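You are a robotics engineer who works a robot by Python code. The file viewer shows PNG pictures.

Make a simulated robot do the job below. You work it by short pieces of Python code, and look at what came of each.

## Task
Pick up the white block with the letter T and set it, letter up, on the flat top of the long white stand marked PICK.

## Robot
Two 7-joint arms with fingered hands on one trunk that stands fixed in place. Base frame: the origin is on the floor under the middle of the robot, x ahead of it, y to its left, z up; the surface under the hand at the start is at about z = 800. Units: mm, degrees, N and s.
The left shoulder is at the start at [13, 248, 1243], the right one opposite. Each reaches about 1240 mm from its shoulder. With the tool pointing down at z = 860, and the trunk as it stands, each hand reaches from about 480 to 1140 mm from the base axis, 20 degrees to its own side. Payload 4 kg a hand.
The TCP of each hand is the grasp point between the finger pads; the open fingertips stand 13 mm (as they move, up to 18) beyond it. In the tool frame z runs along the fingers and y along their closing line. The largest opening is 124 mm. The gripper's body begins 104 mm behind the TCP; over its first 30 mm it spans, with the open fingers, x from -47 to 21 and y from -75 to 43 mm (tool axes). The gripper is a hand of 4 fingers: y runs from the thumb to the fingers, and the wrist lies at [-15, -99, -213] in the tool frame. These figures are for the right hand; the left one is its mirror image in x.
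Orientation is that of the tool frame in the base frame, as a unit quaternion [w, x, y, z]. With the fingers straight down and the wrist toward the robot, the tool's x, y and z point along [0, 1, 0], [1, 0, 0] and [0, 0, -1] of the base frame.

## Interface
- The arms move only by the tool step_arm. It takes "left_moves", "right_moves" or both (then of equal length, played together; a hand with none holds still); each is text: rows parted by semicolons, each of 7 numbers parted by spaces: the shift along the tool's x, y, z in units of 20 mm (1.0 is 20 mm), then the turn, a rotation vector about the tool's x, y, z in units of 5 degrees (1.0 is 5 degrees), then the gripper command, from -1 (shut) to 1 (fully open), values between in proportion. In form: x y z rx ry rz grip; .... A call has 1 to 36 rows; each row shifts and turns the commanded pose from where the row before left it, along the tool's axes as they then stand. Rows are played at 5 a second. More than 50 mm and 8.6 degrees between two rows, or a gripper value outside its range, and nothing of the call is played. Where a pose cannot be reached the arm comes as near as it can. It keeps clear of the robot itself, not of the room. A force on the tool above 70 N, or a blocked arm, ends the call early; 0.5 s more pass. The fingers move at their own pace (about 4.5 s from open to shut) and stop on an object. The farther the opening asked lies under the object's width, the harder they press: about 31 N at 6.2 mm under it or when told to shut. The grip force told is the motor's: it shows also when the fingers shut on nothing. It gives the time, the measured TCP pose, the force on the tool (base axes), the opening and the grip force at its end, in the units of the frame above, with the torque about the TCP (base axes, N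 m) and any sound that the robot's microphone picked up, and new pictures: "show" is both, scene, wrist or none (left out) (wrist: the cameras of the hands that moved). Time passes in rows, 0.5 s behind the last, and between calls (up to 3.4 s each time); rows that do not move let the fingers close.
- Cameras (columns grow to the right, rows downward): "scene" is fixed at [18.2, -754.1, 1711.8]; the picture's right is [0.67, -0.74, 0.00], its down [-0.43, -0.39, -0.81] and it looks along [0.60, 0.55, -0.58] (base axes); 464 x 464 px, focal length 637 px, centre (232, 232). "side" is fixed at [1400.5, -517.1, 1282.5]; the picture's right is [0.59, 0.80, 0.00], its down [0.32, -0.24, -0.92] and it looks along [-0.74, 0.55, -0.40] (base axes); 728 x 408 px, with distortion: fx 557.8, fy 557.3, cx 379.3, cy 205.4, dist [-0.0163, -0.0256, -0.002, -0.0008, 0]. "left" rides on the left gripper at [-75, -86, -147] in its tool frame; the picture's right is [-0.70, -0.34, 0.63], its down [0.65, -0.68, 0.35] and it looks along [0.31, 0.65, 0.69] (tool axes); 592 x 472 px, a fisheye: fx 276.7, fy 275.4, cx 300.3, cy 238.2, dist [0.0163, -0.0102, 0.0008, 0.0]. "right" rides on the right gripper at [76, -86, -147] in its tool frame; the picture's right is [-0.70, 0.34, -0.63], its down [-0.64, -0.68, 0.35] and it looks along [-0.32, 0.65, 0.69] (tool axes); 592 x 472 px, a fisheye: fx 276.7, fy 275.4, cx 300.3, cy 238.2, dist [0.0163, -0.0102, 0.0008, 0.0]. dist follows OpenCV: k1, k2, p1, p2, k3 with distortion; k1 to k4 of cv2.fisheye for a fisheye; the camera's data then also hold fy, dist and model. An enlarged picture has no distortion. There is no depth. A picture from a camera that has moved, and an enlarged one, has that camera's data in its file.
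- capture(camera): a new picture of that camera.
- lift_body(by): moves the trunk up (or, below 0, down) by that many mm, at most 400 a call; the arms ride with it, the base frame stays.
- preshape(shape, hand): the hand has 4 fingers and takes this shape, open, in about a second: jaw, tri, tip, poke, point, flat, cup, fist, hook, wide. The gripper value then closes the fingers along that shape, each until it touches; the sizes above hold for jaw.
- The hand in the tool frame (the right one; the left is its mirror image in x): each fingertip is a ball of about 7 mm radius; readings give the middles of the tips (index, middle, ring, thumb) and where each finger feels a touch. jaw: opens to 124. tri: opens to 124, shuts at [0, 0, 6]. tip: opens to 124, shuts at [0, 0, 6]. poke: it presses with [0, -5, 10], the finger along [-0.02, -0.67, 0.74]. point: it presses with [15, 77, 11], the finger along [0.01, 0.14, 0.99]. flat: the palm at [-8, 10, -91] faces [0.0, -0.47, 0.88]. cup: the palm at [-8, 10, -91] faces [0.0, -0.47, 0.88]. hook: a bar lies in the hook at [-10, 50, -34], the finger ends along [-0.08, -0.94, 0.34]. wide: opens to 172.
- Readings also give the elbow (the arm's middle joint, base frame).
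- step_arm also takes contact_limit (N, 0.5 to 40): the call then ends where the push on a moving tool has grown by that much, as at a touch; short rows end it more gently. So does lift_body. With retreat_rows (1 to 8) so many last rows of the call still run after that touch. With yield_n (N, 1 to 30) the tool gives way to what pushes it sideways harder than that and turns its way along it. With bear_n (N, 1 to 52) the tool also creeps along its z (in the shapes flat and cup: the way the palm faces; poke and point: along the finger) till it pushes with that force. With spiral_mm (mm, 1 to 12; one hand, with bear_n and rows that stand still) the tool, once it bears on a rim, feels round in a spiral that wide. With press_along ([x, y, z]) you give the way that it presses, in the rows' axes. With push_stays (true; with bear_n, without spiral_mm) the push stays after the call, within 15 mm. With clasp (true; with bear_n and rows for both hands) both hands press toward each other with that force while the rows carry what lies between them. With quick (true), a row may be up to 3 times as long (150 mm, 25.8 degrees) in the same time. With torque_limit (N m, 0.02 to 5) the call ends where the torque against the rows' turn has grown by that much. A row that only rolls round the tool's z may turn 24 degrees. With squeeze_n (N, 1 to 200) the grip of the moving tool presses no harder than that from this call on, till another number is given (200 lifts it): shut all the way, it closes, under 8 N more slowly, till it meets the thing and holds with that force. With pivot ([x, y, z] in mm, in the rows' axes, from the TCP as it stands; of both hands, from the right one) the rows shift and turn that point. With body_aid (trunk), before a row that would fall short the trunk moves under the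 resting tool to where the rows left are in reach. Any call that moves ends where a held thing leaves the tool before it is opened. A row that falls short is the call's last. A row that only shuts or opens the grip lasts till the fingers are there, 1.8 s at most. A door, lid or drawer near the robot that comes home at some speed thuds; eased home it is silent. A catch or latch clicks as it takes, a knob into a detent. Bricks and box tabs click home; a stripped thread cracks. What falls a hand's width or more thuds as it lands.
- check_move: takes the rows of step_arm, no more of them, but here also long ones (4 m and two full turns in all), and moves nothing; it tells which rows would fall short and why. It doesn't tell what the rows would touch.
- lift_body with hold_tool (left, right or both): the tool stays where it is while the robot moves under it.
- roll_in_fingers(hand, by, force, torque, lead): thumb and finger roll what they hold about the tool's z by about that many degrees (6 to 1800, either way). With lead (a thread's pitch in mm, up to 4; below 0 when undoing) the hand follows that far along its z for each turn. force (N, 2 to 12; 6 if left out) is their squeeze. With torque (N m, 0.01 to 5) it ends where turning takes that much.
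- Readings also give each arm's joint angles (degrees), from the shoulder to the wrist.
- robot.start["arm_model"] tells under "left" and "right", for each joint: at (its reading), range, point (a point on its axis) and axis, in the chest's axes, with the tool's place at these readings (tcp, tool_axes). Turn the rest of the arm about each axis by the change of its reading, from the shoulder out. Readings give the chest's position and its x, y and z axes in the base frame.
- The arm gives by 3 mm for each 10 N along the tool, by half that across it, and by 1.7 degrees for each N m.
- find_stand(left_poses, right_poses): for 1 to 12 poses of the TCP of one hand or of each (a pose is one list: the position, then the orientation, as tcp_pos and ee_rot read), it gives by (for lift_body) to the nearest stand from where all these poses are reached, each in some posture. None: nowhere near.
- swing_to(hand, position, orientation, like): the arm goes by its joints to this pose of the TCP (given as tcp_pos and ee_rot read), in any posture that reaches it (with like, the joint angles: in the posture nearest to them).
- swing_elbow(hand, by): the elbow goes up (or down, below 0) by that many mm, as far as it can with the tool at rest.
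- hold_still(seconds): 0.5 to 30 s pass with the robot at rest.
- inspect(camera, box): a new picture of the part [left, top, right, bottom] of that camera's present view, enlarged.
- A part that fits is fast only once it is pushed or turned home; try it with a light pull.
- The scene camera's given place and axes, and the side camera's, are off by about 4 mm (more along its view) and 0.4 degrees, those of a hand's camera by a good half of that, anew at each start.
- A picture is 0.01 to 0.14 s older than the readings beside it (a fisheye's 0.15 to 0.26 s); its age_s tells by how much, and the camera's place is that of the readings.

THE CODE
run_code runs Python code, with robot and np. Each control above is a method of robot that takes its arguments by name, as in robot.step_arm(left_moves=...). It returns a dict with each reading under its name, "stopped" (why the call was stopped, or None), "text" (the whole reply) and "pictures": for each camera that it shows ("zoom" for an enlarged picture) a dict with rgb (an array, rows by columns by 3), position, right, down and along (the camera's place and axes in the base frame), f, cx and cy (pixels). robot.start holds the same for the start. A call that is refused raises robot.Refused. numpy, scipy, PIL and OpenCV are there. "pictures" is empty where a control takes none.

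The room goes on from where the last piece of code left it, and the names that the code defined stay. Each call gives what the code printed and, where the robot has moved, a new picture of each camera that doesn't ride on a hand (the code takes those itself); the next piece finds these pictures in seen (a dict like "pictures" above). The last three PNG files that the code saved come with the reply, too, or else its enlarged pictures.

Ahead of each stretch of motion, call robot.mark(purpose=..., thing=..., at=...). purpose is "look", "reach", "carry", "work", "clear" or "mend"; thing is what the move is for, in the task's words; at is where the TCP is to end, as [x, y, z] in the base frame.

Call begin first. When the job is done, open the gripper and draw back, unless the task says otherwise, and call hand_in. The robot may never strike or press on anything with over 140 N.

Request:
begin()

```text
The code runs in /workdir/runs/start0.
t: 0.0
left_tcp_pos: [868.5, 102.7, 1089.0]
left_ee_rot: [0.0, 0.707, 0.708, 0.0]
left_wrist_force: [0.3, 0.1, 0.4]
left_moment: [0.03, -0.02, -0.03]
left_gripper_width: 123.7
left_grip_force: 0.2
left_shape: jaw
left_fingertips: [[-7.6, 69.2, 4.7], [9.3, 68.8, 5.8], [26.6, 69.2, -0.2], [-0.2, -69.3, 1.0]]
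left_joint angles: [57.9, 9.9, -26.2, 89.0, 17.7, -102.5, 26.3]
left_elbow: [462.2, 322.5, 988.7]
right_tcp_pos: [574.2, -373.9, 1075.2]
right_ee_rot: [-0.001, 0.707, 0.707, 0.0]
right_wrist_force: [0.3, -0.1, 0.4]
right_moment: [0.0, 0.0, -0.01]
right_gripper_width: 123.5
right_grip_force: 0.0
right_shape: jaw
right_fingertips: [[8.1, 69.1, 5.1], [-9.8, 68.8, 4.5], [-25.8, 69.4, 0.2], [1.0, -68.9, 0.1]]
right_joint angles: [44.4, 68.6, -29.6, 131.5, 59.2, -88.3, 48.7]
right_elbow: [177.8, -725.0, 1115.0]
trunk travel left (down, up): [-399.0, 79.0]
chest position: [-20.3, -4.1, 1241.8]
chest axes: [[0.9998, -0.0001, -0.0208], [0.0002, 1.0, 0.0028], [0.0208, -0.0028, 0.9998]]
at 0 s; pictures: scene, side
```

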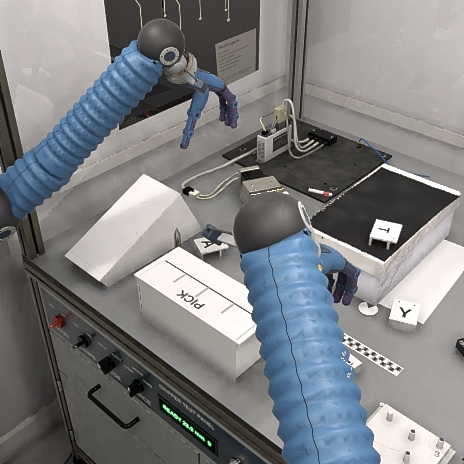

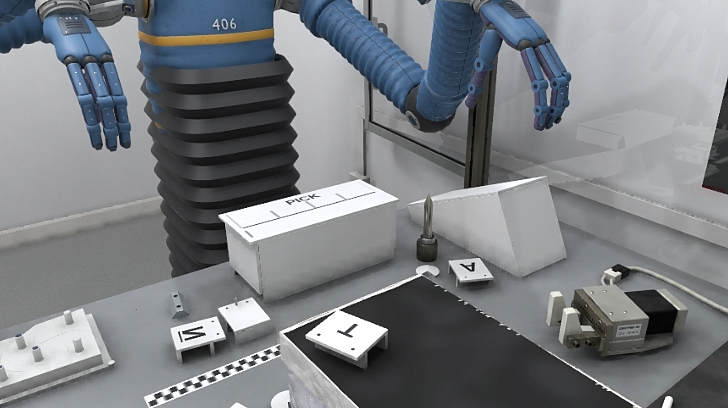

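```python
import numpy as np, cv2
from PIL import Image
print(robot.start.keys())
for k,p in robot.start['pictures'].items():
    print(k,{a:(b if a!='rgb' else b.shape) for a,b in p.items()})
z1=robot.inspect(camera='scene',box=[350,200,420,270])
z2=robot.inspect(camera='side',box=[290,290,410,385])
z3=robot.inspect(camera='scene',box=[120,235,280,395])
for i,z in enumerate([z1,z2,z3]):
    p=z['pictures']['zoom']
    print({a:(b if a!='rgb' else b.shape) for a,b in p.items()})
    Image.fromarray(p['rgb']).save(f'z{i}.png')
print(robot.start['arm_model'])
```

```text
dict_keys(['stopped', 'text', 't', 'left_tcp_pos', 'left_ee_rot', 'left_wrist_force', 'left_moment', 'left_gripper_width', 'left_grip_force', 'left_shape', 'left_fingertips', 'left_joint angles', 'left_elbow', 'right_tcp_pos', 'right_ee_rot', 'right_wrist_force', 'right_moment', 'right_gripper_width', 'right_grip_force', 'right_shape', 'right_fingertips', 'right_joint angles', 'right_elbow', 'trunk travel left (down, up)', 'chest position', 'chest axes', 'pictures', 'arm_model'])
scene {'position': array([  18.2, -754.1, 1711.8]), 'right': array([ 0.6733, -0.7394,  0.    ]), 'down': array([-0.4318, -0.3932, -0.8117]), 'along': array([ 0.6002,  0.5465, -0.584 ]), 'f': 637.4, 'cx': 232.0, 'cy': 232.0, 'age_s': 0.1, 'rgb': (464, 464, 3)}
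right {'position': array([ 487.5, -299.3, 1220.3]), 'right': array([ 0.3385, -0.6967,  0.6325]), 'down': array([-0.6807, -0.6454, -0.3466]), 'along': array([ 0.6497, -0.3132, -0.6927]), 'f': 276.7, 'cx': 300.3, 'cy': 238.2, 'fy': 275.4, 'dist': array([ 0.0163, -0.0102,  0.0008,  0.    ]), 'model': 'fisheye', 'age_s': 0.189, 'rgb': (472, 592, 3)}
left {'position': array([ 783.4,   27.4, 1234.5]), 'right': array([-0.338 , -0.6952, -0.6344]), 'down': array([-0.6814,  0.6457, -0.3447]), 'along': array([ 0.6493,  0.3157, -0.6919]), 'f': 276.7, 'cx': 300.3, 'cy': 238.2, 'fy': 275.4, 'dist': array([ 0.0163, -0.0102,  0.0008,  0.    ]), 'model': 'fisheye', 'age_s': 0.222, 'rgb': (472, 592, 3)}
side {'position': array([1400.5, -517.1, 1282.5]), 'right': array([0.5941, 0.8044, 0.    ]), 'down': array([ 0.3187, -0.2353, -0.9182]), 'along': array([-0.7386,  0.5455, -0.3961]), 'f': 557.8, 'cx': 379.3, 'cy': 205.4, 'fy': 557.3, 'dist': array([-0.0163, -0.0256, -0.002 , -0.0008,  0.    ]), 'model': 'radial', 'age_s': 0.097, 'rgb': (408, 728, 3)}
{'position': array([  18.2, -754.1, 1711.8]), 'right': array([ 0.6733, -0.7394,  0.    ]), 'down': array([-0.4318, -0.3932, -0.8117]), 'along': array([ 0.6002,  0.5465, -0.584 ]), 'f': 4225.1, 'cx': -782.2, 'cy': 212.1, 'age_s': 0.1, 'rgb': (464, 464, 3)}
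{'position': array([1400.5, -517.1, 1282.5]), 'right': array([0.5941, 0.8044, 0.    ]), 'down': array([ 0.3187, -0.2353, -0.9182]), 'along': array([-0.7386,  0.5455, -0.3961]), 'f': 2379.6, 'cx': 489.0, 'cy': -361.7, 'age_s': 0.097, 'rgb': (409, 728, 3)}
{'position': array([  18.2, -754.1, 1711.8]), 'right': array([ 0.6733, -0.7394,  0.    ]), 'down': array([-0.4318, -0.3932, -0.8117]), 'along': array([ 0.6002,  0.5465, -0.584 ]), 'f': 1848.5, 'cx': 324.8, 'cy': -8.7, 'age_s': 0.1, 'rgb': (464, 464, 3)}
{'left': {'at': [57.93, 9.94, -26.19, 89.03, 17.7, -102.48, 26.3], 'range': [[-66.0, 170.0], [-23.0, 147.0], [-147.0, 147.0], [2.0, 144.0], [-164.0, 164.0], [-115.0, 115.0], [-172.0, 172.0]], 'point': [[34.3, 166.2, 1.5], [34.3, 251.5, 1.3], [164.9, 278.2, -79.8], [489.2, 324.7, -242.5], [604.2, 265.2, -152.2], [784.4, 124.9, 81.1], [818.5, 124.7, 38.0]], 'axis': [[-0.0001, -1.0, 0.0028], [0.5272, 0.0023, 0.8498], [-0.837, -0.1711, 0.5197], [-0.1011, -0.8851, -0.4542], [-0.5518, 0.4298, -0.7147], [-0.348, -0.8975, -0.2711], [-0.6207, 0.0039, 0.784]], 'slides': [False, False, False, False, False, False, False], 'tcp': [888.5, 108.9, -129.6], 'tool_axes': [[0.0007, 1.0, -0.0044], [0.9997, -0.0006, 0.0239], [0.0239, -0.0044, -0.9997]]}, 'right': {'at': [44.4, 68.63, -29.59, 131.45, 59.19, -88.26, 48.68], 'range': [[-66.0, 170.0], [-23.0, 147.0], [-147.0, 147.0], [2.0, 144.0], [-164.0, 164.0], [-115.0, 115.0], [-172.0, 172.0]], 'point': [[34.3, -159.3, 2.4], [34.3, -244.6, 2.7], [74.2, -390.0, -37.4], [201.9, -722.6, -120.4], [314.1, -628.2, -61.8], [489.1, -382.6, 63.0], [523.3, -382.8, 19.9]], 'axis': [[-0.0001, -1.0, 0.0028], [-0.7113, -0.0019, -0.7029], [0.256, -0.932, -0.2566], [-0.2179, -0.3142, 0.924], [0.5363, 0.7524, 0.3824], [0.5887, -0.6582, 0.4694], [0.6208, -0.0038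, -0.7839]], 'slides': [False, False, False, False, False, False, False], 'tcp': [593.3, -368.6, -147.8], 'tool_axes': [[0.0002, 1.0, -0.0047], [0.9997, -0.0001, 0.024], [0.024, -0.0047, -0.9997]]}}
at 0 s; pictures: z0.png, z1.png, z2.png
```

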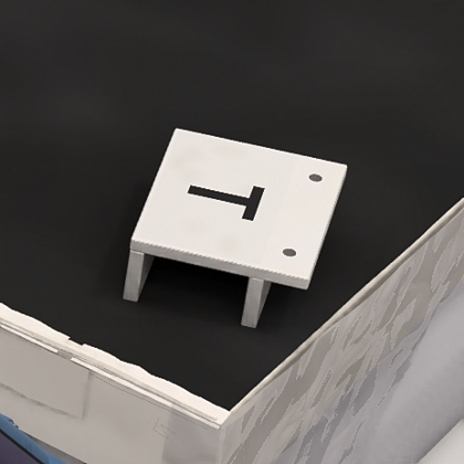

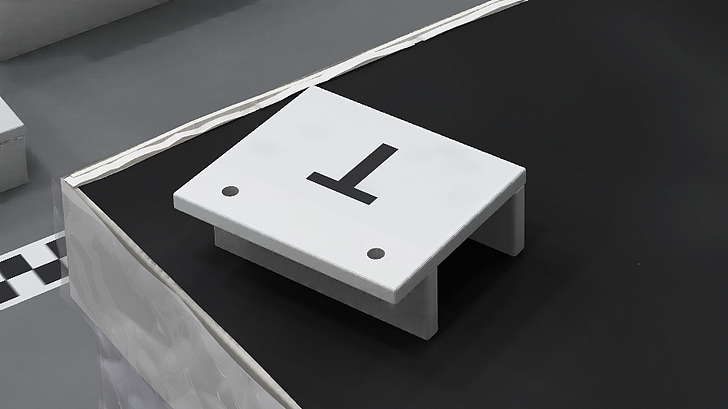

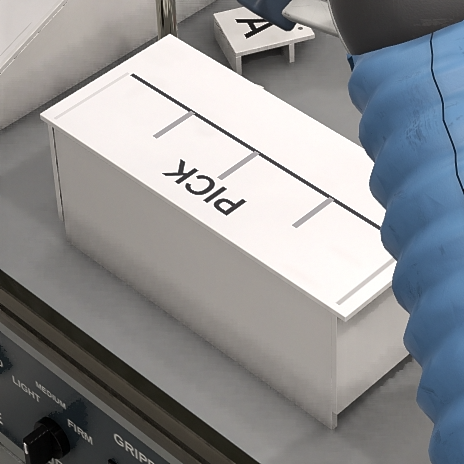

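```python
def ray(p,u,v):
    x=(u-p['cx'])/p['f']; y=(v-p['cy'])/p.get('fy',p['f'])
    if 'dist' in p:
        K=np.array([[p['f'],0,p['cx']],[0,p['fy'],p['cy']],[0,0,1.]])
        pt=np.array([[[u,v]]],float)
        if p['model']=='fisheye': x,y=cv2.fisheye.undistortPoints(pt,K,np.array(p['dist']))[0,0]
        else: x,y=cv2.undistortPoints(pt,K,np.array(p['dist']))[0,0]
    d=x*p['right']+y*p['down']+p['along']
    return np.array(p['position'],float), d/np.linalg.norm(d)
def tri(*rs):
    A=np.zeros((3,3));b=np.zeros(3)
    for o,d in rs:
        M=np.eye(3)-np.outer(d,d);A+=M;b+=M@o
    X=np.linalg.solve(A,b)
    return X,[round(float(np.linalg.norm(np.cross(X-o,d))),1) for o,d in rs]
def onz(r,z):
    o,d=r; return o+d*(z-o[2])/d[2]
def proj(p,X):
    X=np.atleast_2d(X)-p['position']
    C=np.stack([X@p['right'],X@p['down'],X@p['along']],1)
    K=np.array([[p['f'],0,p['cx']],[0,p.get('fy',p['f']),p['cy']],[0,0,1.]])
    if 'dist' in p and p['model']=='fisheye':
        return cv2.fisheye.projectPoints(C[None],np.zeros(3),np.zeros(3),K,np.array(p['dist']))[0][0]
    return cv2.projectPoints(C,np.zeros(3),np.zeros(3),K,np.array(p.get('dist',np.zeros(5))))[0][:,0]
np.set_printoptions(precision=1,suppress=True)
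P1=z1['pictures']['zoom'];P2=z2['pictures']['zoom'];P3=z3['pictures']['zoom']
pairs={'c_nearL':((131,238),(313,86)),'c_farL':((176,128),(526,168)),'c_farR':((347,165),(394,291)),'c_nearR':((309,280),(173,194)),'hole1':((289,252),(230,191)),'hole2':((315,177.5),(376,253.5))}
for k,(a,b) in pairs.items(): print(k,*tri(ray(P1,*a),ray(P2,*b)))
z4=robot.inspect(camera='side',box=[205,165,415,310])
P4=z4['pictures']['zoom'];Image.fromarray(P4['rgb']).save('z4.png')
Image.fromarray(robot.start['pictures']['right']['rgb']).save('r.png')
Image.fromarray(robot.start['pictures']['left']['rgb']).save('l.png')
```

```text
c_nearL [ 978.2 -258.3  950.4] [0.8, 0.8]
c_farL [1037.1 -237.4  951.5] [0.8, 0.8]
c_farR [1055.7 -287.5  951.7] [0.4, 0.4]
c_nearR [ 996.5 -308.6  950.5] [0.2, 0.2]
hole1 [1003.9 -297.6  951.2] [0.2, 0.2]
hole2 [1042.9 -283.6  951.7] [0.3, 0.3]
at 0 s; pictures: z4.png, r.png, l.png
```

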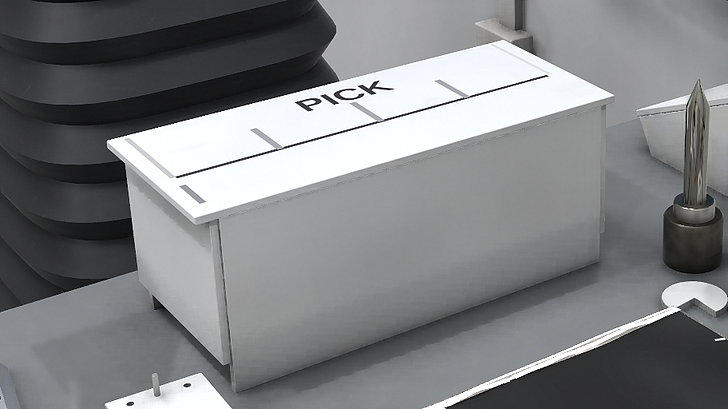

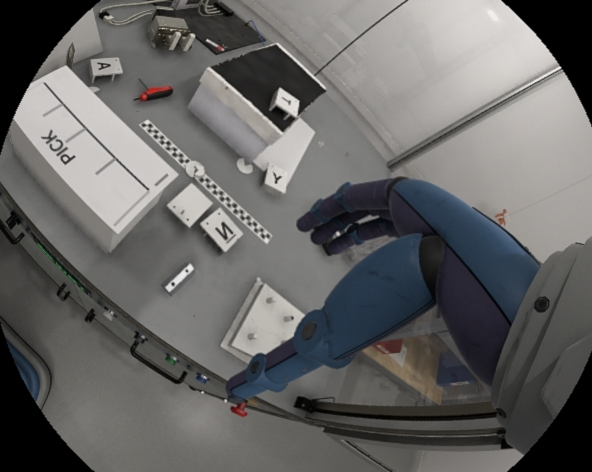

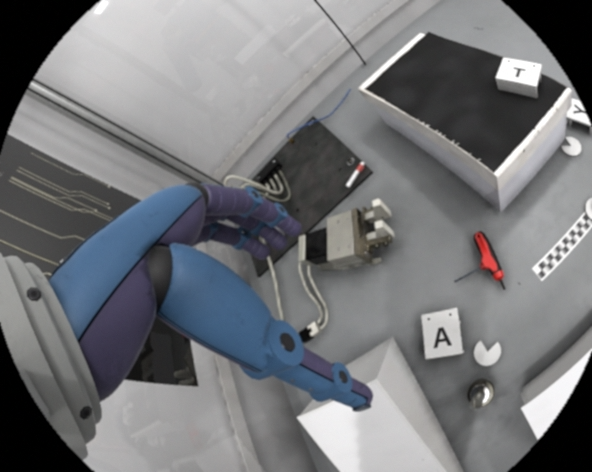

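```python
pairs={'s_nearL':((40,114),(495,41)),'s_farL':((170,34),(614,96)),'s_nearR':((345,318),(107,141)),'line_L':((131,75),(548,75)),'tick3':((332,198),(281,148)),'tick1':((193,112),(467,97))}
for k,(a,b) in pairs.items(): print(k,*tri(ray(P3,*a),ray(P4,*b)))
for uv in [(495,41),(614,96),(107,141),(195,218)]: print(uv,onz(ray(P4,*uv),912))
print('foot',tri(ray(P3,335,428),ray(P4,155,310)))
print('box corner',tri(ray(P1,225,418),ray(P2,65,180)))
za=robot.inspect(camera='left',box=[480,40,560,115]);PA=za['pictures']['zoom']
zb=robot.inspect(camera='right',box=[245,65,325,140]);PB=zb['pictures']['zoom']
zc=robot.inspect(camera='right',box=[0,55,200,260]);PC=zc['pictures']['zoom']
for n,p in zip('abc',[PA,PB,PC]): Image.fromarray(p['rgb']).save(n+'.png')
```

```text
s_nearL [596.3  27.5 919.7] [4.3, 4.3]
s_farL [718.1  30.2 919.2] [2.7, 2.7]
s_nearR [ 598.4 -242.4  917.1] [0.5, 0.5]
line_L [667.9  17.  919.2] [2.1, 2.1]
tick3 [ 668.9 -168.7  919.2] [1.2, 1.2]
tick1 [668.4 -43.6 919.6] [2.1, 2.1]
(495, 41) [586.   31.2 912. ]
(614, 96) [708.1  36.2 912. ]
(107, 141) [ 587.9 -239.2  912. ]
(195, 218) [ 707.8 -239.4  912. ]
foot (array([ 604.9, -228.8,  804.9]), [0.2, 0.2])
box corner (array([ 948.1, -312.8,  927.9]), [0.0, 0.0])
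at 0 s; pictures: a.png, b.png, c.png
```

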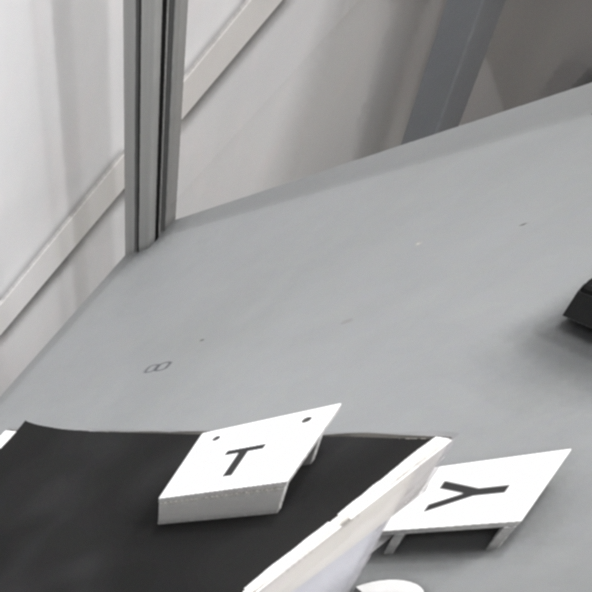

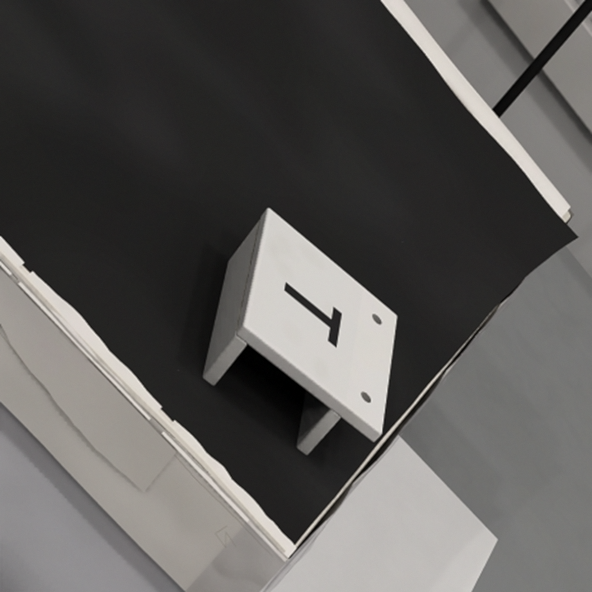

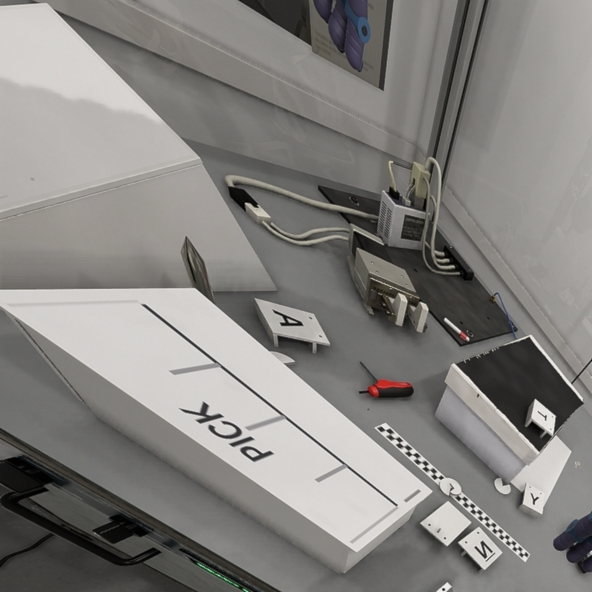

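```python
obs={'nearL':[(P1,131,238),(P2,313,86),(PA,289,482),(PB,243,328)],
'farL':[(P1,176,128),(P2,526,168),(PA,160,498),(PB,268,208)],
'farR':[(P1,347,165),(P2,394,291),(PA,203,433),(PB,397,316)],
'nearR':[(P1,309,280),(P2,173,194),(PA,341,403),(PB,381,434)],
'hole1':[(P1,289,252),(P2,230,191),(PA,306,420),(PB,366,398)],
'hole2':[(P1,315,177.5),(P2,376,253.5),(PA,216,438),(PB,377,319)],
'footL_near':[(P1,123,298),(PA,279,513),(PB,203,377)],
'footL_far':[(P2,523,250),(PA,159,524)],
'footR_near':[(P1,255,327),(P2,215,245),(PB,306,455)],
's_nearR':[(P3,345,318),(P4,107,141),(PC,357,552)],
's_farR':[(P4,195,218),(PC,433,490)],
's_farL':[(P3,170,34),(P4,614,96),(PC,195,288)],
'lineL':[(P3,131,75),(P4,548,75),(PC,143,304)],
'lineR':[(P4,176,177),(PC,396,504)],
'tick3':[(P3,332,198),(P4,281,148),(PC,346,465)],
}
X={}
for k,o in obs.items():
    X[k],e=tri(*[ray(*a) for a in o]); print(k,X[k],e)
    if len(o)==4: print('   hands only',*tri(*[ray(*a) for a in o[2:]]))
c=np.mean([X[k] for k in['nearL','farL','farR','nearR']],0)
a=(X['farL']-X['nearL']+X['farR']-X['nearR'])/2;b=(X['nearL']-X['nearR']+X['farL']-X['farR'])/2
print(c,np.linalg.norm(a),np.degrees(np.arctan2(a[1],a[0])),np.linalg.norm(b),np.degrees(np.arctan2(b[1],b[0])))
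s=robot.capture(camera='scene')['pictures']['scene']
Image.fromarray(s['rgb']).resize((1160,1160),Image.LANCZOS).save('s.png')
```

```text
nearL [ 972.6 -253.   943. ] [10.5, 2.6, 6.0, 4.8]
   hands only [ 969.5 -250.2  939.5] [0.6, 0.6]
farL [1032.7 -231.1  943.5] [10.5, 3.2, 5.7, 5.2]
   hands only [1030.  -228.   939.9] [0.3, 0.3]
farR [1051.7 -281.7  943.4] [10.3, 3.6, 5.5, 5.4]
   hands only [1048.9 -278.2  940. ] [0.1, 0.1]
nearR [ 992.  -303.5  943.1] [9.7, 3.3, 5.3, 5.3]
   hands only [ 989.  -300.1  940. ] [0.1, 0.1]
hole1 [ 999.3 -292.4  943.5] [9.9, 3.3, 5.5, 5.1]
   hands only [ 996.8 -289.3  940. ] [0.3, 0.3]
hole2 [1038.9 -277.9  943.7] [10.0, 3.5, 5.4, 5.3]
   hands only [1036.4 -274.6  940.3] [0.1, 0.1]
footL_near [ 975.6 -252.4  918.5] [9.9, 6.3, 4.1]
footL_far [1027.8 -229.   917.5] [2.0, 2.0]
footR_near [ 989.  -292.1  922.7] [7.5, 2.3, 7.9]
s_nearR [ 595.  -240.9  916.1] [3.7, 1.2, 3.9]
s_farR [ 711.1 -239.   914.1] [1.7, 1.7]
s_farL [714.   32.4 917. ] [6.1, 2.1, 5.3]
lineL [664.3  18.4 917.5] [5.0, 1.5, 4.6]
lineR [ 660.8 -226.8  914.9] [2.1, 2.1]
tick3 [ 664.6 -166.7  917.5] [5.1, 1.4, 5.0]
[1012.3 -267.3  943.2] 63.761669217224984 20.06909482963597 54.0335253945787 110.77583750853691
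at 0 s; pictures: s.png
```

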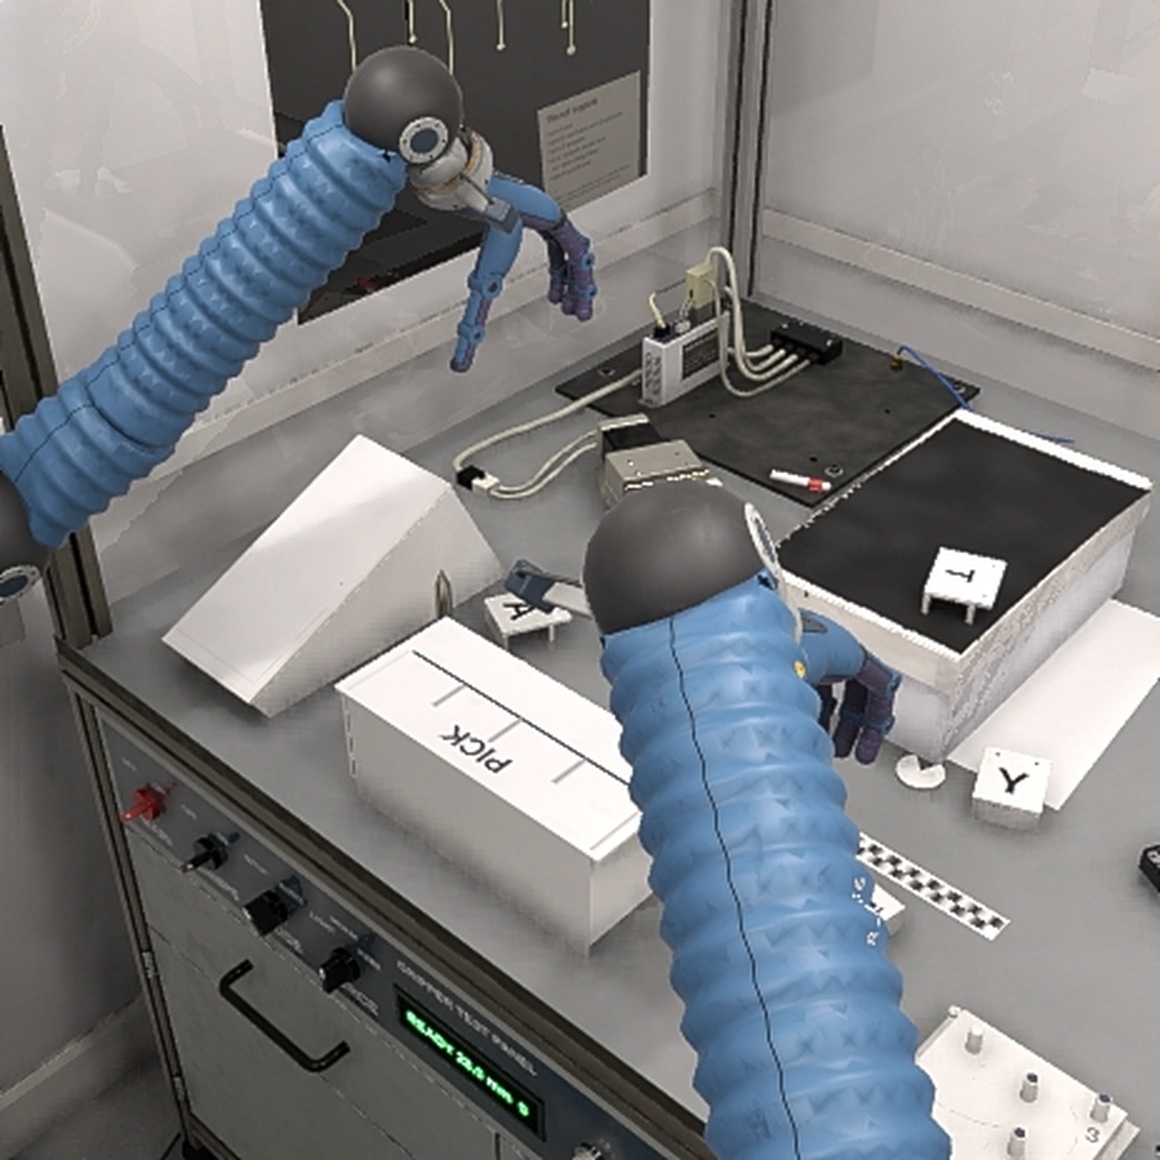

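```python
from scipy.spatial.transform import Rotation as Rot, Slerp
def Rq(q): return Rot.from_quat([q[1],q[2],q[3],q[0]])
R0=Rot.from_matrix(np.array([[0,1,0],[1,0,0],[0,0,-1.]]).T)
def Ryaw(a): return Rot.from_euler('z',a,degrees=True)*R0
def rows(p0,r0,poses):
    out=[];p=np.array(p0,float);r=r0
    for q,s,g in poses:
        d=r.inv().apply(q-p)/20; w=(r.inv()*s).as_rotvec(degrees=True)/5
        out.append(' '.join(f'{v:.4f}' for v in [*d,*w,g])); p=np.array(q,float);r=s
    return '; '.join(out)
def curve(ctrl,r0,r1,g0,g1,n,rspan=(0,1)):
    from math import comb
    ctrl=np.array(ctrl,float);m=len(ctrl)-1
    u=np.linspace(0,1,600)
    B=sum(comb(m,i)*(u**i*(1-u)**(m-i))[:,None]*ctrl[i] for i in range(m+1))
    L=np.r_[0,np.cumsum(np.linalg.norm(np.diff(B,axis=0),axis=1))]
    sl=Slerp([0,1],Rot.concatenate([r0,r1]));out=[]
    for k in range(1,n+1):
        s=(1-np.cos(np.pi*k/n))/2
        q=np.array([np.interp(s*L[-1],L,B[:,j]) for j in range(3)])
        out.append((q,sl(float(np.clip((s-rspan[0])/(rspan[1]-rspan[0]),0,1))),g0+(g1-g0)*s))
    return out
st=robot.start
p0=np.array(st['right_tcp_pos']);r0=Rq(st['right_ee_rot'])
yaw=20.4;bdir=np.array([-np.sin(np.radians(yaw)),np.cos(np.radians(yaw)),0])
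pre=np.array([1010,-265,995.])+5*bdir
path=curve([p0,[960,-275,1075],pre],r0,Ryaw(yaw),1,0.5,17)
mv=rows(p0,r0,path)
print(robot.check_move(right_moves=mv)['text'])
print(robot.check_move(right_moves=rows(p0,r0,[(pre,Ryaw(yaw),.5),(pre-[0,0,56],Ryaw(yaw),.5),(pre,Ryaw(yaw),.5),(np.array([653,-100,1000.]),Ryaw(0),.5),(np.array([653,-100,935.]),Ryaw(0),.5),(np.array([640,-130,1060.]),Ryaw(0),.5)]))['text'])
```

```text
every row is in reach
right fingertips at the last pose, as now bent (base frame): [[1069.0, -229.0, 992.0], [1075.0, -245.0, 992.0], [1082.0, -260.0, 997.0], [942.0, -284.0, 996.0]]
every row is in reach
right fingertips at the last pose, as now bent (base frame): [[708.0, -122.0, 1056.0], [708.0, -139.0, 1056.0], [709.0, -156.0, 1061.0], [570.0, -130.0, 1060.0]]
at 0 s; pictures: scene, side
```

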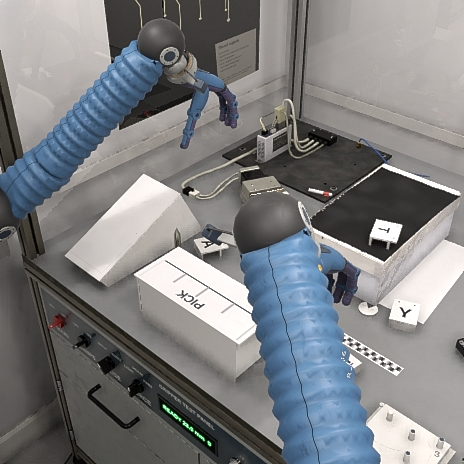

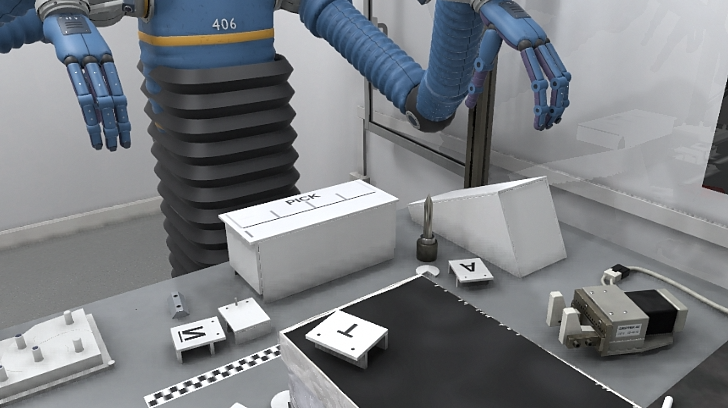

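```python
robot.mark(purpose='reach',thing='white block with the letter T',at=[float(v) for v in pre])
r1=robot.step_arm(right_moves=mv,show='wrist')
print(r1['text'])
W=robot.capture(camera='right')['pictures']['right']
Image.fromarray(W['rgb']).save('w.png')
uv=proj(W,np.array([1010,-265,935.]))[0];print(uv)
PD=robot.inspect(camera='right',box=[int(uv[0]-70),int(uv[1]-70),int(uv[0]+70),int(uv[1]+70)])['pictures']['zoom']
Image.fromarray(PD['rgb']).save('d.png')
PE=robot.inspect(camera='side',box=[250,200,450,385])['pictures']['zoom']
Image.fromarray(PE['rgb']).save('e.png')
```

```text
t: 4.5
left_tcp_pos: [868.3, 103.0, 1089.5]
left_ee_rot: [0.0, 0.707, 0.707, 0.0]
left_wrist_force: [0.1, -0.8, 0.4]
left_moment: [0.01, -0.01, 0.04]
left_gripper_width: 123.7
left_grip_force: 0.1
left_shape: jaw
left_fingertips: [[-7.6, 69.2, 4.7], [9.3, 68.8, 5.8], [26.6, 69.2, -0.2], [-0.2, -69.3, 1.0]]
left_joint angles: [58.0, 9.9, -26.3, 89.4, 17.6, -102.8, 26.4]
left_elbow: [464.2, 321.5, 992.5]
right_tcp_pos: [1006.4, -261.2, 996.7]
right_ee_rot: [0.001, 0.572, 0.82, 0.0]
right_wrist_force: [0.0, 0.3, 0.8]
right_moment: [-0.01, 0.01, -0.01]
right_gripper_width: 92.8
right_grip_force: 0.1
right_shape: jaw
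right_fingertips: [[8.1, 54.0, 5.2], [-9.0, 53.0, 4.2], [-24.9, 54.4, -0.2], [-0.1, -54.3, 4.1]]
right_joint angles: [69.3, 25.7, -45.4, 61.0, 53.3, -70.6, 1.4]
right_elbow: [471.6, -451.8, 1090.0]
right joints allow a turn about the tool's z of: [120.0, -60.0]
trunk travel left (down, up): [-399.0, 79.0]
chest position: [-18.3, -1.9, 1242.8]
chest axes: [[0.9997, 0.0001, -0.0225], [0.0, 1.0, 0.0012], [0.0225, -0.0012, 0.9997]]
[244.8 312.5]
at 5 s; pictures: scene, side, w.png, d.png, e.png
```

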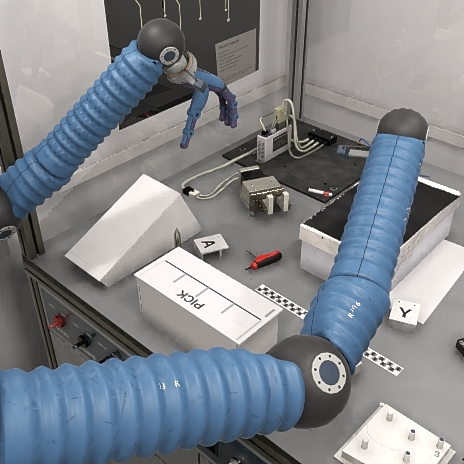

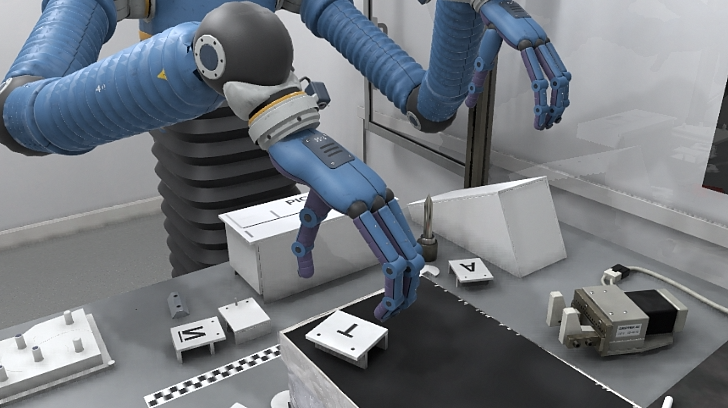

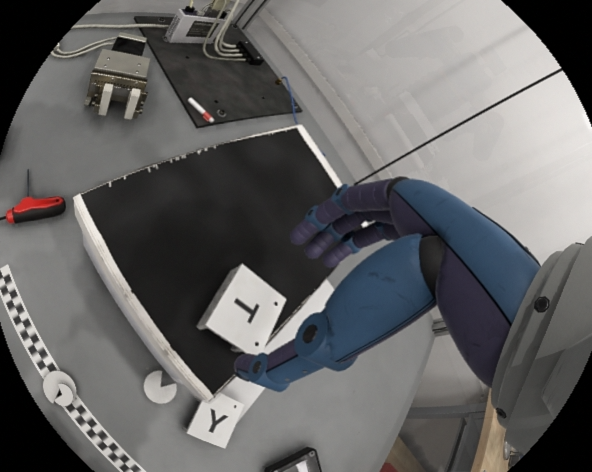

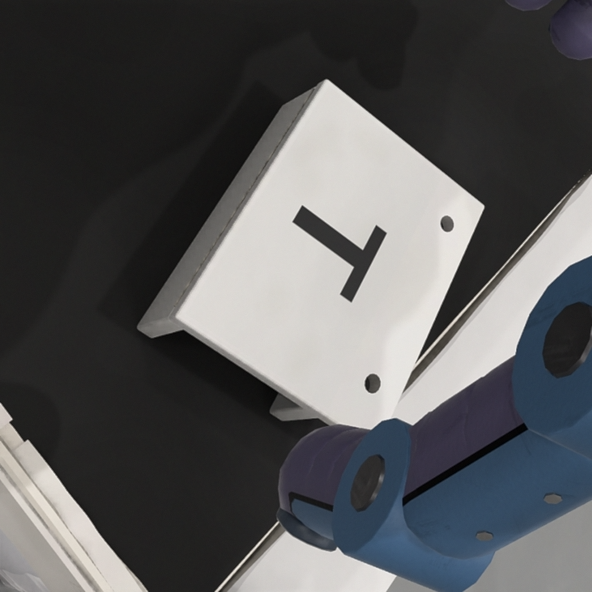

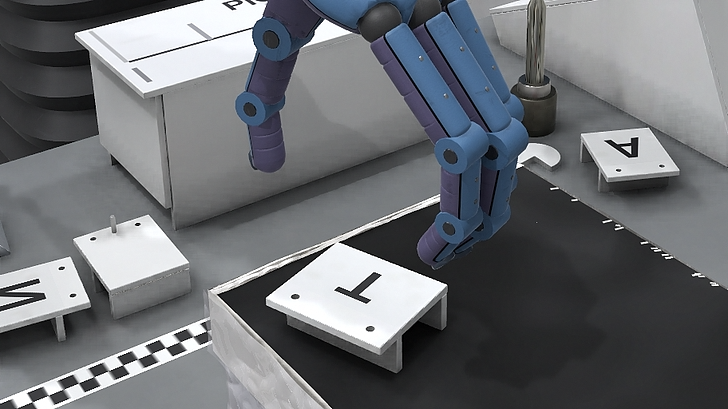

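```python
near={'nearL':(176,318),'farL':(326,79),'farR':(485,206),'hole1':(372,383),'hole2':(447,223.5),'footL_near':(137,327)}
for k,uv in near.items():
    o=[a for a in obs[k] if a[0] is not P1]+[(PD,*uv)]
    print(k,*tri(*[ray(*a) for a in o]),'| hands',*tri(*[ray(*a) for a in o if a[0] is not P2]),'| z940',onz(ray(PD,*uv),940))
pc=np.array(r1['right_tcp_pos']);rc=Rq(r1['right_ee_rot'])
tips=pc+rc.apply(r1['right_fingertips']);print(tips,proj(PE,tips),proj(W,tips),proj(PD,tips))
```

```text
nearL [ 969.5 -251.2  940.8] [2.5, 2.2, 0.8, 2.7] | hands [ 971.5 -251.3  938.6] [1.7, 1.0, 1.8] | z940 [ 972.6 -252.1  940. ]
farL [1028.9 -228.8  941.5] [2.4, 2.0, 0.9, 2.3] | hands [1031.6 -228.7  939.3] [1.1, 0.8, 1.4] | z940 [1032.6 -229.5  940. ]
farR [1047.7 -279.1  941.6] [2.9, 2.0, 1.1, 2.2] | hands [1050.3 -279.1  939.7] [1.0, 0.9, 1.6] | z940 [1051.6 -280.2  940. ]
hole1 [ 995.8 -290.1  941.7] [3.0, 2.1, 1.1, 2.2] | hands [ 998.1 -290.2  939.6] [1.0, 0.8, 1.4] | z940 [ 999.  -291.2  940. ]
hole2 [1035.1 -275.4  941.9] [2.9, 2.0, 1.1, 2.0] | hands [1037.6 -275.4  940. ] [0.8, 0.9, 1.4] | z940 [1038.8 -276.6  940. ]
footL_near [ 971.6 -250.9  916.7] [1.9, 1.0, 1.8] | hands [ 971.6 -250.9  916.7] [1.9, 1.0, 1.8] | z940 [ 965.7 -248.6  940. ]
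[[1054.3 -235.   991.5]
 [1059.3 -251.3  992.6]
 [1066.1 -265.8  997. ]
 [ 955.5 -280.1  992.5]] [[478.1 222.9]
 [454.8 239. ]
 [436.9 249.4]
 [270.8 158.6]] [[296.8 238.6]
 [312.1 252.7]
 [329.4 261.9]
 [244.6 371.2]] [[521.4 -12.4]
 [575.3  37.6]
 [637.   70.7]
 [318.2 503.4]]
at 5 s; pictures: none, as the robot has not moved
```

```python
def pose(r): return np.array(r['right_tcp_pos']),Rq(r['right_ee_rot'])
def brief(r):
    print('stopped:',r['stopped']);print('\n'.join(l for l in r['text'].split('\n') if not l.startswith(('left','chest','trunk'))))
gp=np.array([1011,-265.5,938.5])+4*bdir
robot.mark(purpose='reach',thing='white block with the letter T',at=[float(v) for v in gp])
path=curve([pc,gp+[0,0,25],gp],rc,Ryaw(yaw),0.5,0.33,6)
path+=[(gp,Ryaw(yaw),-1)]*2
r2=robot.step_arm(right_moves=rows(pc,rc,path),squeeze_n=10,show='wrist')
brief(r2)
def look(center,half=75):
    W=robot.capture(camera='right')['pictures']['right']
    uv=proj(W,center)[0]
    D=robot.inspect(camera='right',box=[int(uv[0]-half),int(uv[1]-half),int(uv[0]+half),int(uv[1]+half)])['pictures']['zoom']
    uv=proj(st['pictures']['side'],center)[0]
    E=robot.inspect(camera='side',box=[int(uv[0]-80),int(uv[1]-50),int(uv[0]+80),int(uv[1]+45)])['pictures']['zoom']
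    for n,p in zip('wde',[W,D,E]): Image.fromarray(p['rgb']).save(n+'.png')
    return W,D,E
W2,D2,E2=look(gp-[0,0,5])
```

```text
stopped: None
t: 9.7
right_tcp_pos: [1010.8, -261.1, 938.9]
right_ee_rot: [0.0, 0.569, 0.822, 0.001]
right_wrist_force: [0.3, -1.0, 0.3]
right_mean force: [0.04, -0.03, -0.21]
right_moment: [0.02, -0.04, 0.02]
right_gripper_width: 0.1
right_grip_force: 3.3
right_shape: jaw
right_fingertips: [[8.4, 3.9, 5.0], [-9.2, 3.2, 4.6], [-26.1, 4.3, -0.2], [0.0, -7.6, 6.1]]
right_joint angles: [66.3, 24.8, -45.3, 58.7, 52.7, -66.6, -0.7]
right_elbow: [463.8, -444.2, 1064.7]
right joints allow a turn about the tool's z of: [110.0, -50.0]
at 10 s; pictures: scene, side, w.png, d.png, e.png
```

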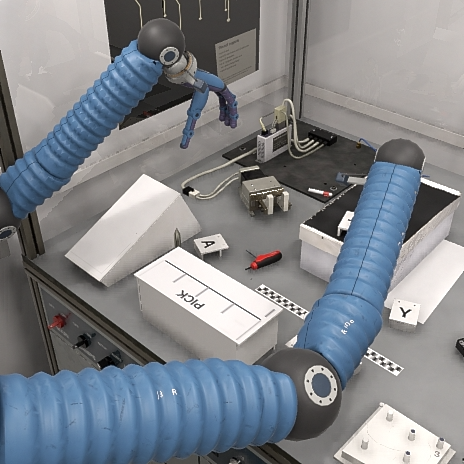

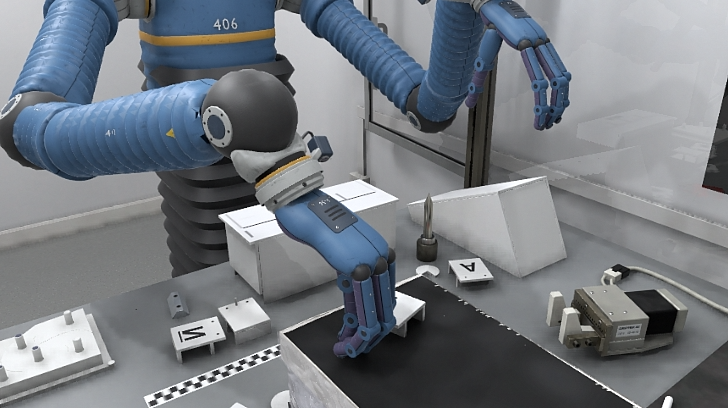

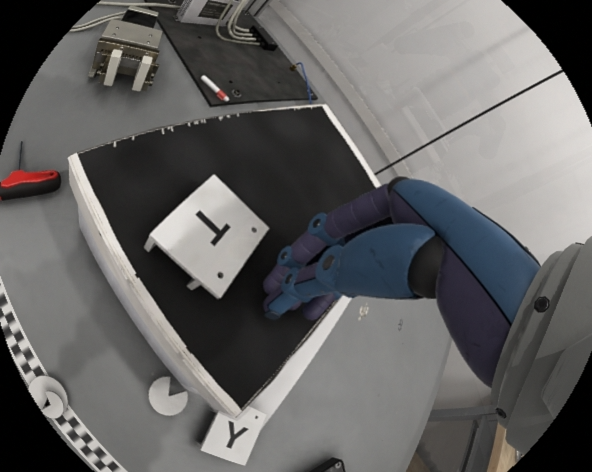

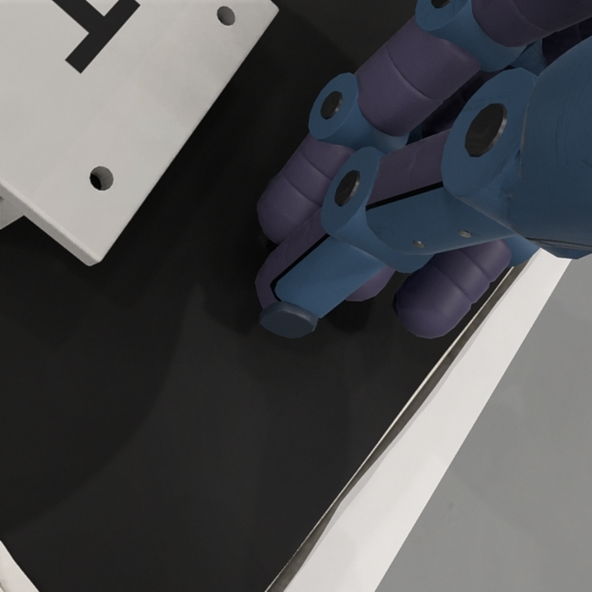

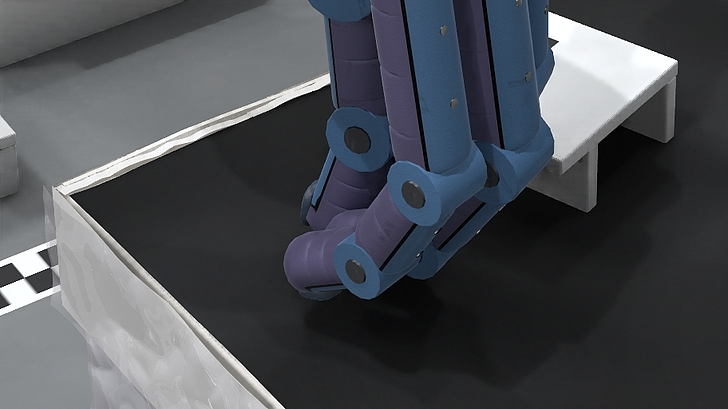

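```python
PF=robot.inspect(camera='right',box=[130,160,285,315])['pictures']['zoom']
L=robot.capture(camera='left')['pictures']['left']
uv=proj(L,np.array([990,-205,935.]))[0];print(uv)
PG=robot.inspect(camera='left',box=[int(uv[0]-50),int(uv[1]-50),int(uv[0]+50),int(uv[1]+50)])['pictures']['zoom']
for n,p in zip('fgl',[PF,PG,L]): Image.fromarray(p['rgb']).save(n+'.png')
print(r2['text']);print(r2.keys())
```

```text
[509.3  99.3]
t: 9.7
left_tcp_pos: [868.3, 103.1, 1089.2]
left_ee_rot: [0.0, 0.707, 0.708, 0.0]
left_wrist_force: [0.0, 1.2, 0.2]
left_mean force: [0.31, 0.11, -0.4]
left_moment: [0.01, -0.01, -0.04]
left_gripper_width: 123.7
left_grip_force: 0.1
left_shape: jaw
left_fingertips: [[-7.6, 69.2, 4.7], [9.3, 68.8, 5.8], [26.6, 69.2, -0.2], [-0.2, -69.3, 1.0]]
left_joint angles: [58.0, 9.9, -26.3, 89.4, 17.6, -102.8, 26.4]
left_elbow: [462.8, 323.7, 988.3]
right_tcp_pos: [1010.8, -261.1, 938.9]
right_ee_rot: [0.0, 0.569, 0.822, 0.001]
right_wrist_force: [0.3, -1.0, 0.3]
right_mean force: [0.04, -0.03, -0.21]
right_moment: [0.02, -0.04, 0.02]
right_gripper_width: 0.1
right_grip_force: 3.3
right_shape: jaw
right_fingertips: [[8.4, 3.9, 5.0], [-9.2, 3.2, 4.6], [-26.1, 4.3, -0.2], [0.0, -7.6, 6.1]]
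right_joint angles: [66.3, 24.8, -45.3, 58.7, 52.7, -66.6, -0.7]
right_elbow: [463.8, -444.2, 1064.7]
right joints allow a turn about the tool's z of: [110.0, -50.0]
trunk travel left (down, up): [-399.0, 79.0]
chest position: [-18.3, -1.8, 1242.7]
chest axes: [[0.9997, 0.0, -0.0226], [0.0, 1.0, 0.0012], [0.0226, -0.0012, 0.9997]]
dict_keys(['stopped', 'text', 't', 'left_tcp_pos', 'left_ee_rot', 'left_wrist_force', 'left_mean force', 'left_moment', 'left_gripper_width', 'left_grip_force', 'left_shape', 'left_fingertips', 'left_joint angles', 'left_elbow', 'right_tcp_pos', 'right_ee_rot', 'right_wrist_force', 'right_mean force', 'right_moment', 'right_gripper_width', 'right_grip_force', 'right_shape', 'right_fingertips', 'right_joint angles', 'right_elbow', "right joints allow a turn about the tool's z of", 'trunk travel left (down, up)', 'chest position', 'chest axes', 'pictures'])
at 10 s; pictures: f.png, g.png, l.png
```

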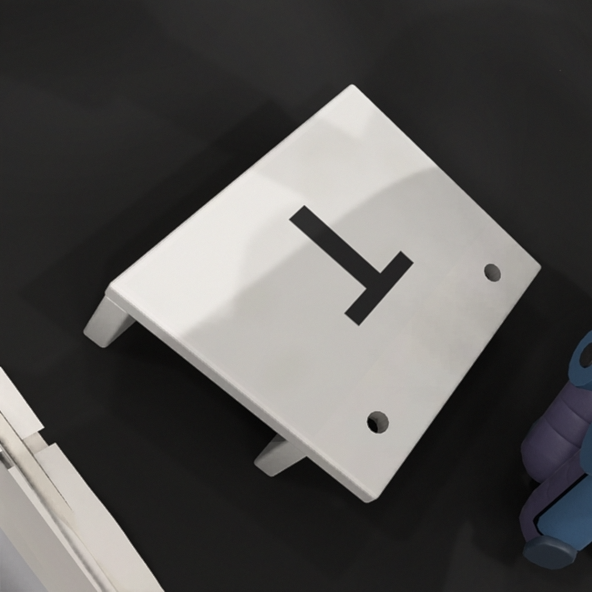

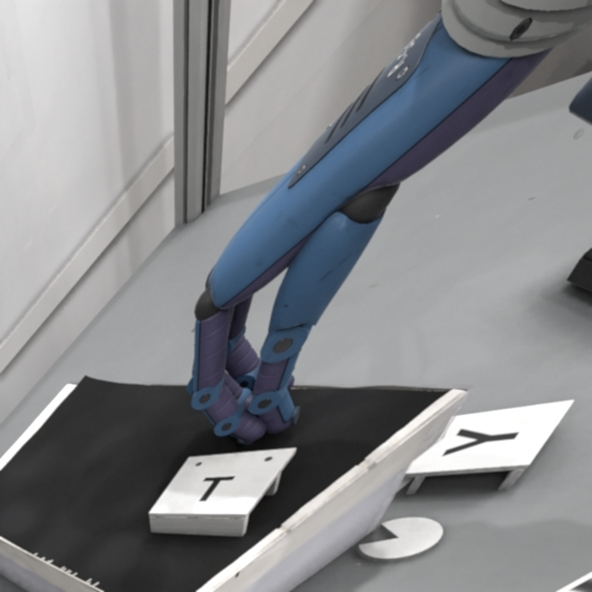

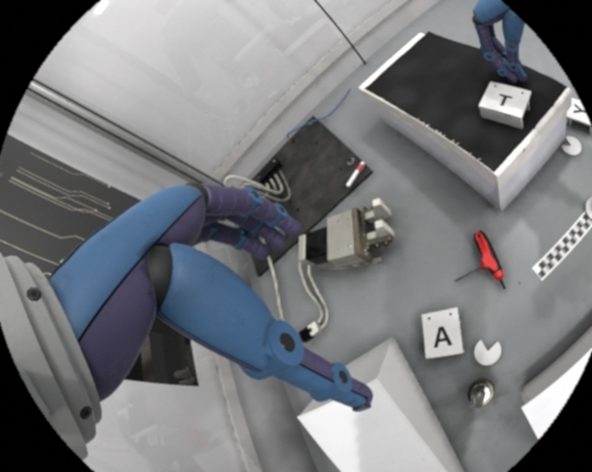

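```python
F={'nearL':(109,286),'farL':(352,84),'farR':(541,265),'nearR':(375,497),'hole1':(377.5,422),'hole2':(492,272)}
Y={k:onz(ray(PF,*uv),940) for k,uv in F.items()};print(Y)
G={'nearL':(247,514),'farL':(150,512),'farR':(190,457),'nearR':(296,448)}
print({k:onz(ray(PG,*uv),940) for k,uv in G.items()})
c=np.mean([Y[k] for k in['nearL','farL','farR','nearR']],0)
a=(Y['farL']-Y['nearL']+Y['farR']-Y['nearR'])/2;b=(Y['nearL']-Y['nearR']+Y['farL']-Y['farR'])/2
print(c,np.linalg.norm(a),np.degrees(np.arctan2(a[1],a[0])),np.linalg.norm(b),np.degrees(np.arctan2(b[1],b[0])))
au=a/np.linalg.norm(a);bu=np.cross([0,0,1],au)
def onplane(r,p,n): o,d=r;return o+d*((p-o)@n)/(d@n)
for k,uv in {'plate_under_R':(367,502),'legL_top_in':(136,319),'legL_bot_out':(83,331),'legL_bot_in':(103,347),'legR_bot_in':(254,462),'legR_bot_out':(273,476)}.items():
    Q=onplane(ray(PF,*uv),Y['nearL'],au)-c;print(k,round(Q@bu,1),round(Q[2],1))
pc,rc=pose(r2)
ya=np.degrees(np.arctan2(a[1],a[0]))
for y in [ya,ya+90,ya-90]:
    print(y,robot.check_move(right_moves=rows(pc,rc,[(pc+[0,0,45],rc,0),(c+[0,0,45],Ryaw(y),0),(c+[0,0,-3],Ryaw(y),0)]))['text'])
```

```text
{'nearL': array([ 955.9, -184.7,  940. ]), 'farL': array([1016.4, -165.2,  940. ]), 'farR': array([1033. , -215.8,  940. ]), 'nearR': array([ 972.5, -235.2,  940. ]), 'hole1': array([ 980.5, -224.7,  940. ]), 'hole2': array([1020.5, -211.8,  940. ])}
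{'nearL': array([ 953.4, -183.4,  940. ]), 'farL': array([1014.7, -164.6,  940. ]), 'farR': array([1030.9, -215.3,  940. ]), 'nearR': array([ 970.4, -234.5,  940. ])}
[ 994.4 -200.2  940. ] 63.55231196327093 17.802149237773072 53.21383279038522 108.1882072872079
plate_under_R -26.6 -2.9
legL_top_in 20.7 -3.4
legL_bot_out 26.4 -21.1
legL_bot_in 22.3 -21.2
legR_bot_in -9.5 -20.3
legR_bot_out -13.7 -20.0
17.802149237773072 every row is in reach
right fingertips at the last pose, as now bent (base frame): [[995.0, -191.0, 932.0], [999.0, -207.0, 932.0], [1006.0, -223.0, 937.0], [987.0, -202.0, 931.0]]
107.80214923777308 right hand would fall short: row 2, 3 (row 2: the arm is stretched; short by 11.0 mm and 15.0 degrees; the last pose is in reach with the trunk moved by -150.0 mm; with body_aid the robot looks for a place from which the rows are in reach)
right fingertips at the last pose, as now bent (base frame): [[985.0, -198.0, 932.0], [1002.0, -194.0, 932.0], [1017.0, -188.0, 937.0], [996.0, -206.0, 931.0]]
-72.19785076222692 every row is in reach
right fingertips at the last pose, as now bent (base frame): [[1003.0, -201.0, 932.0], [986.0, -205.0, 932.0], [970.0, -211.0, 937.0], [992.0, -193.0, 931.0]]
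at 10 s; pictures: scene, side
```

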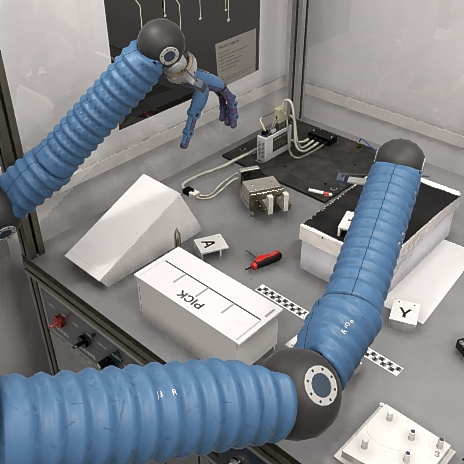

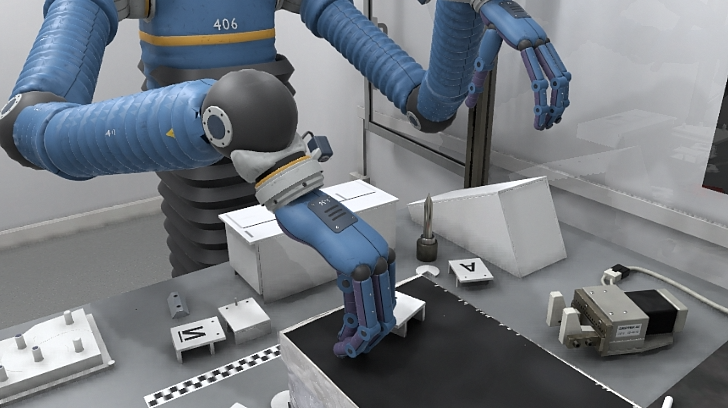

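```python
tips=pc+rc.apply(r2['right_fingertips']);print(tips)
PH=robot.inspect(camera='left',box=[475,50,545,130])['pictures']['zoom']
for n,p in zip('deh',[D2,E2,PH]):
    im=cv2.resize(p['rgb'],None,fx=2,fy=2,interpolation=cv2.INTER_CUBIC)
    im=(255*(im/255.)**0.6).astype(np.uint8)
    for t,uv in zip(tips,proj(p,tips)):
        rad=7*p['f']/((t-p['position'])@p['along'])
        cv2.circle(im,(int(2*uv[0]),int(2*uv[1])),int(2*rad),(255,255,0),1)
    print(n,proj(p,tips))
    Image.fromarray(im).save(n+'.png')
print('ring',tri(ray(E2,311,261),ray(D2,427,305)))
print('farL',tri(ray(E2,678,61),ray(PF,*F['farL'])),'farR',tri(ray(E2,561,162),ray(PF,*F['farR'])))
print('feet',tri(ray(E2,673,137),(tri(ray(E2,678,61),ray(PF,*F['farL']))[0],np.array([0,0,-1.]))))
```

```text
[[1011.5 -251.9  933.9]
 [1017.  -268.6  934.3]
 [1024.  -284.   939.1]
 [1003.7 -263.8  932.8]]
d [[291.  221.4]
 [355.7 276.3]
 [432.1 315.5]
 [295.6 298.1]]
e [[406.3 204.9]
 [361.1 241.2]
 [321.4 264.6]
 [346.9 210.8]]
h [[270.  287.6]
 [301.8 243.2]
 [328.5 188.9]
 [327.9 262.8]]
ring (array([1022.9, -283.5,  939.5]), [2.2, 2.2])
farL (array([1013.3, -167.2,  943.2]), [0.8, 0.8]) farR (array([1029.5, -217.2,  942.7]), [1.6, 1.6])
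feet (array([1012.9, -167.7,  919.2]), [0.6, 0.6])
at 10 s; pictures: d.png, e.png, h.png
```

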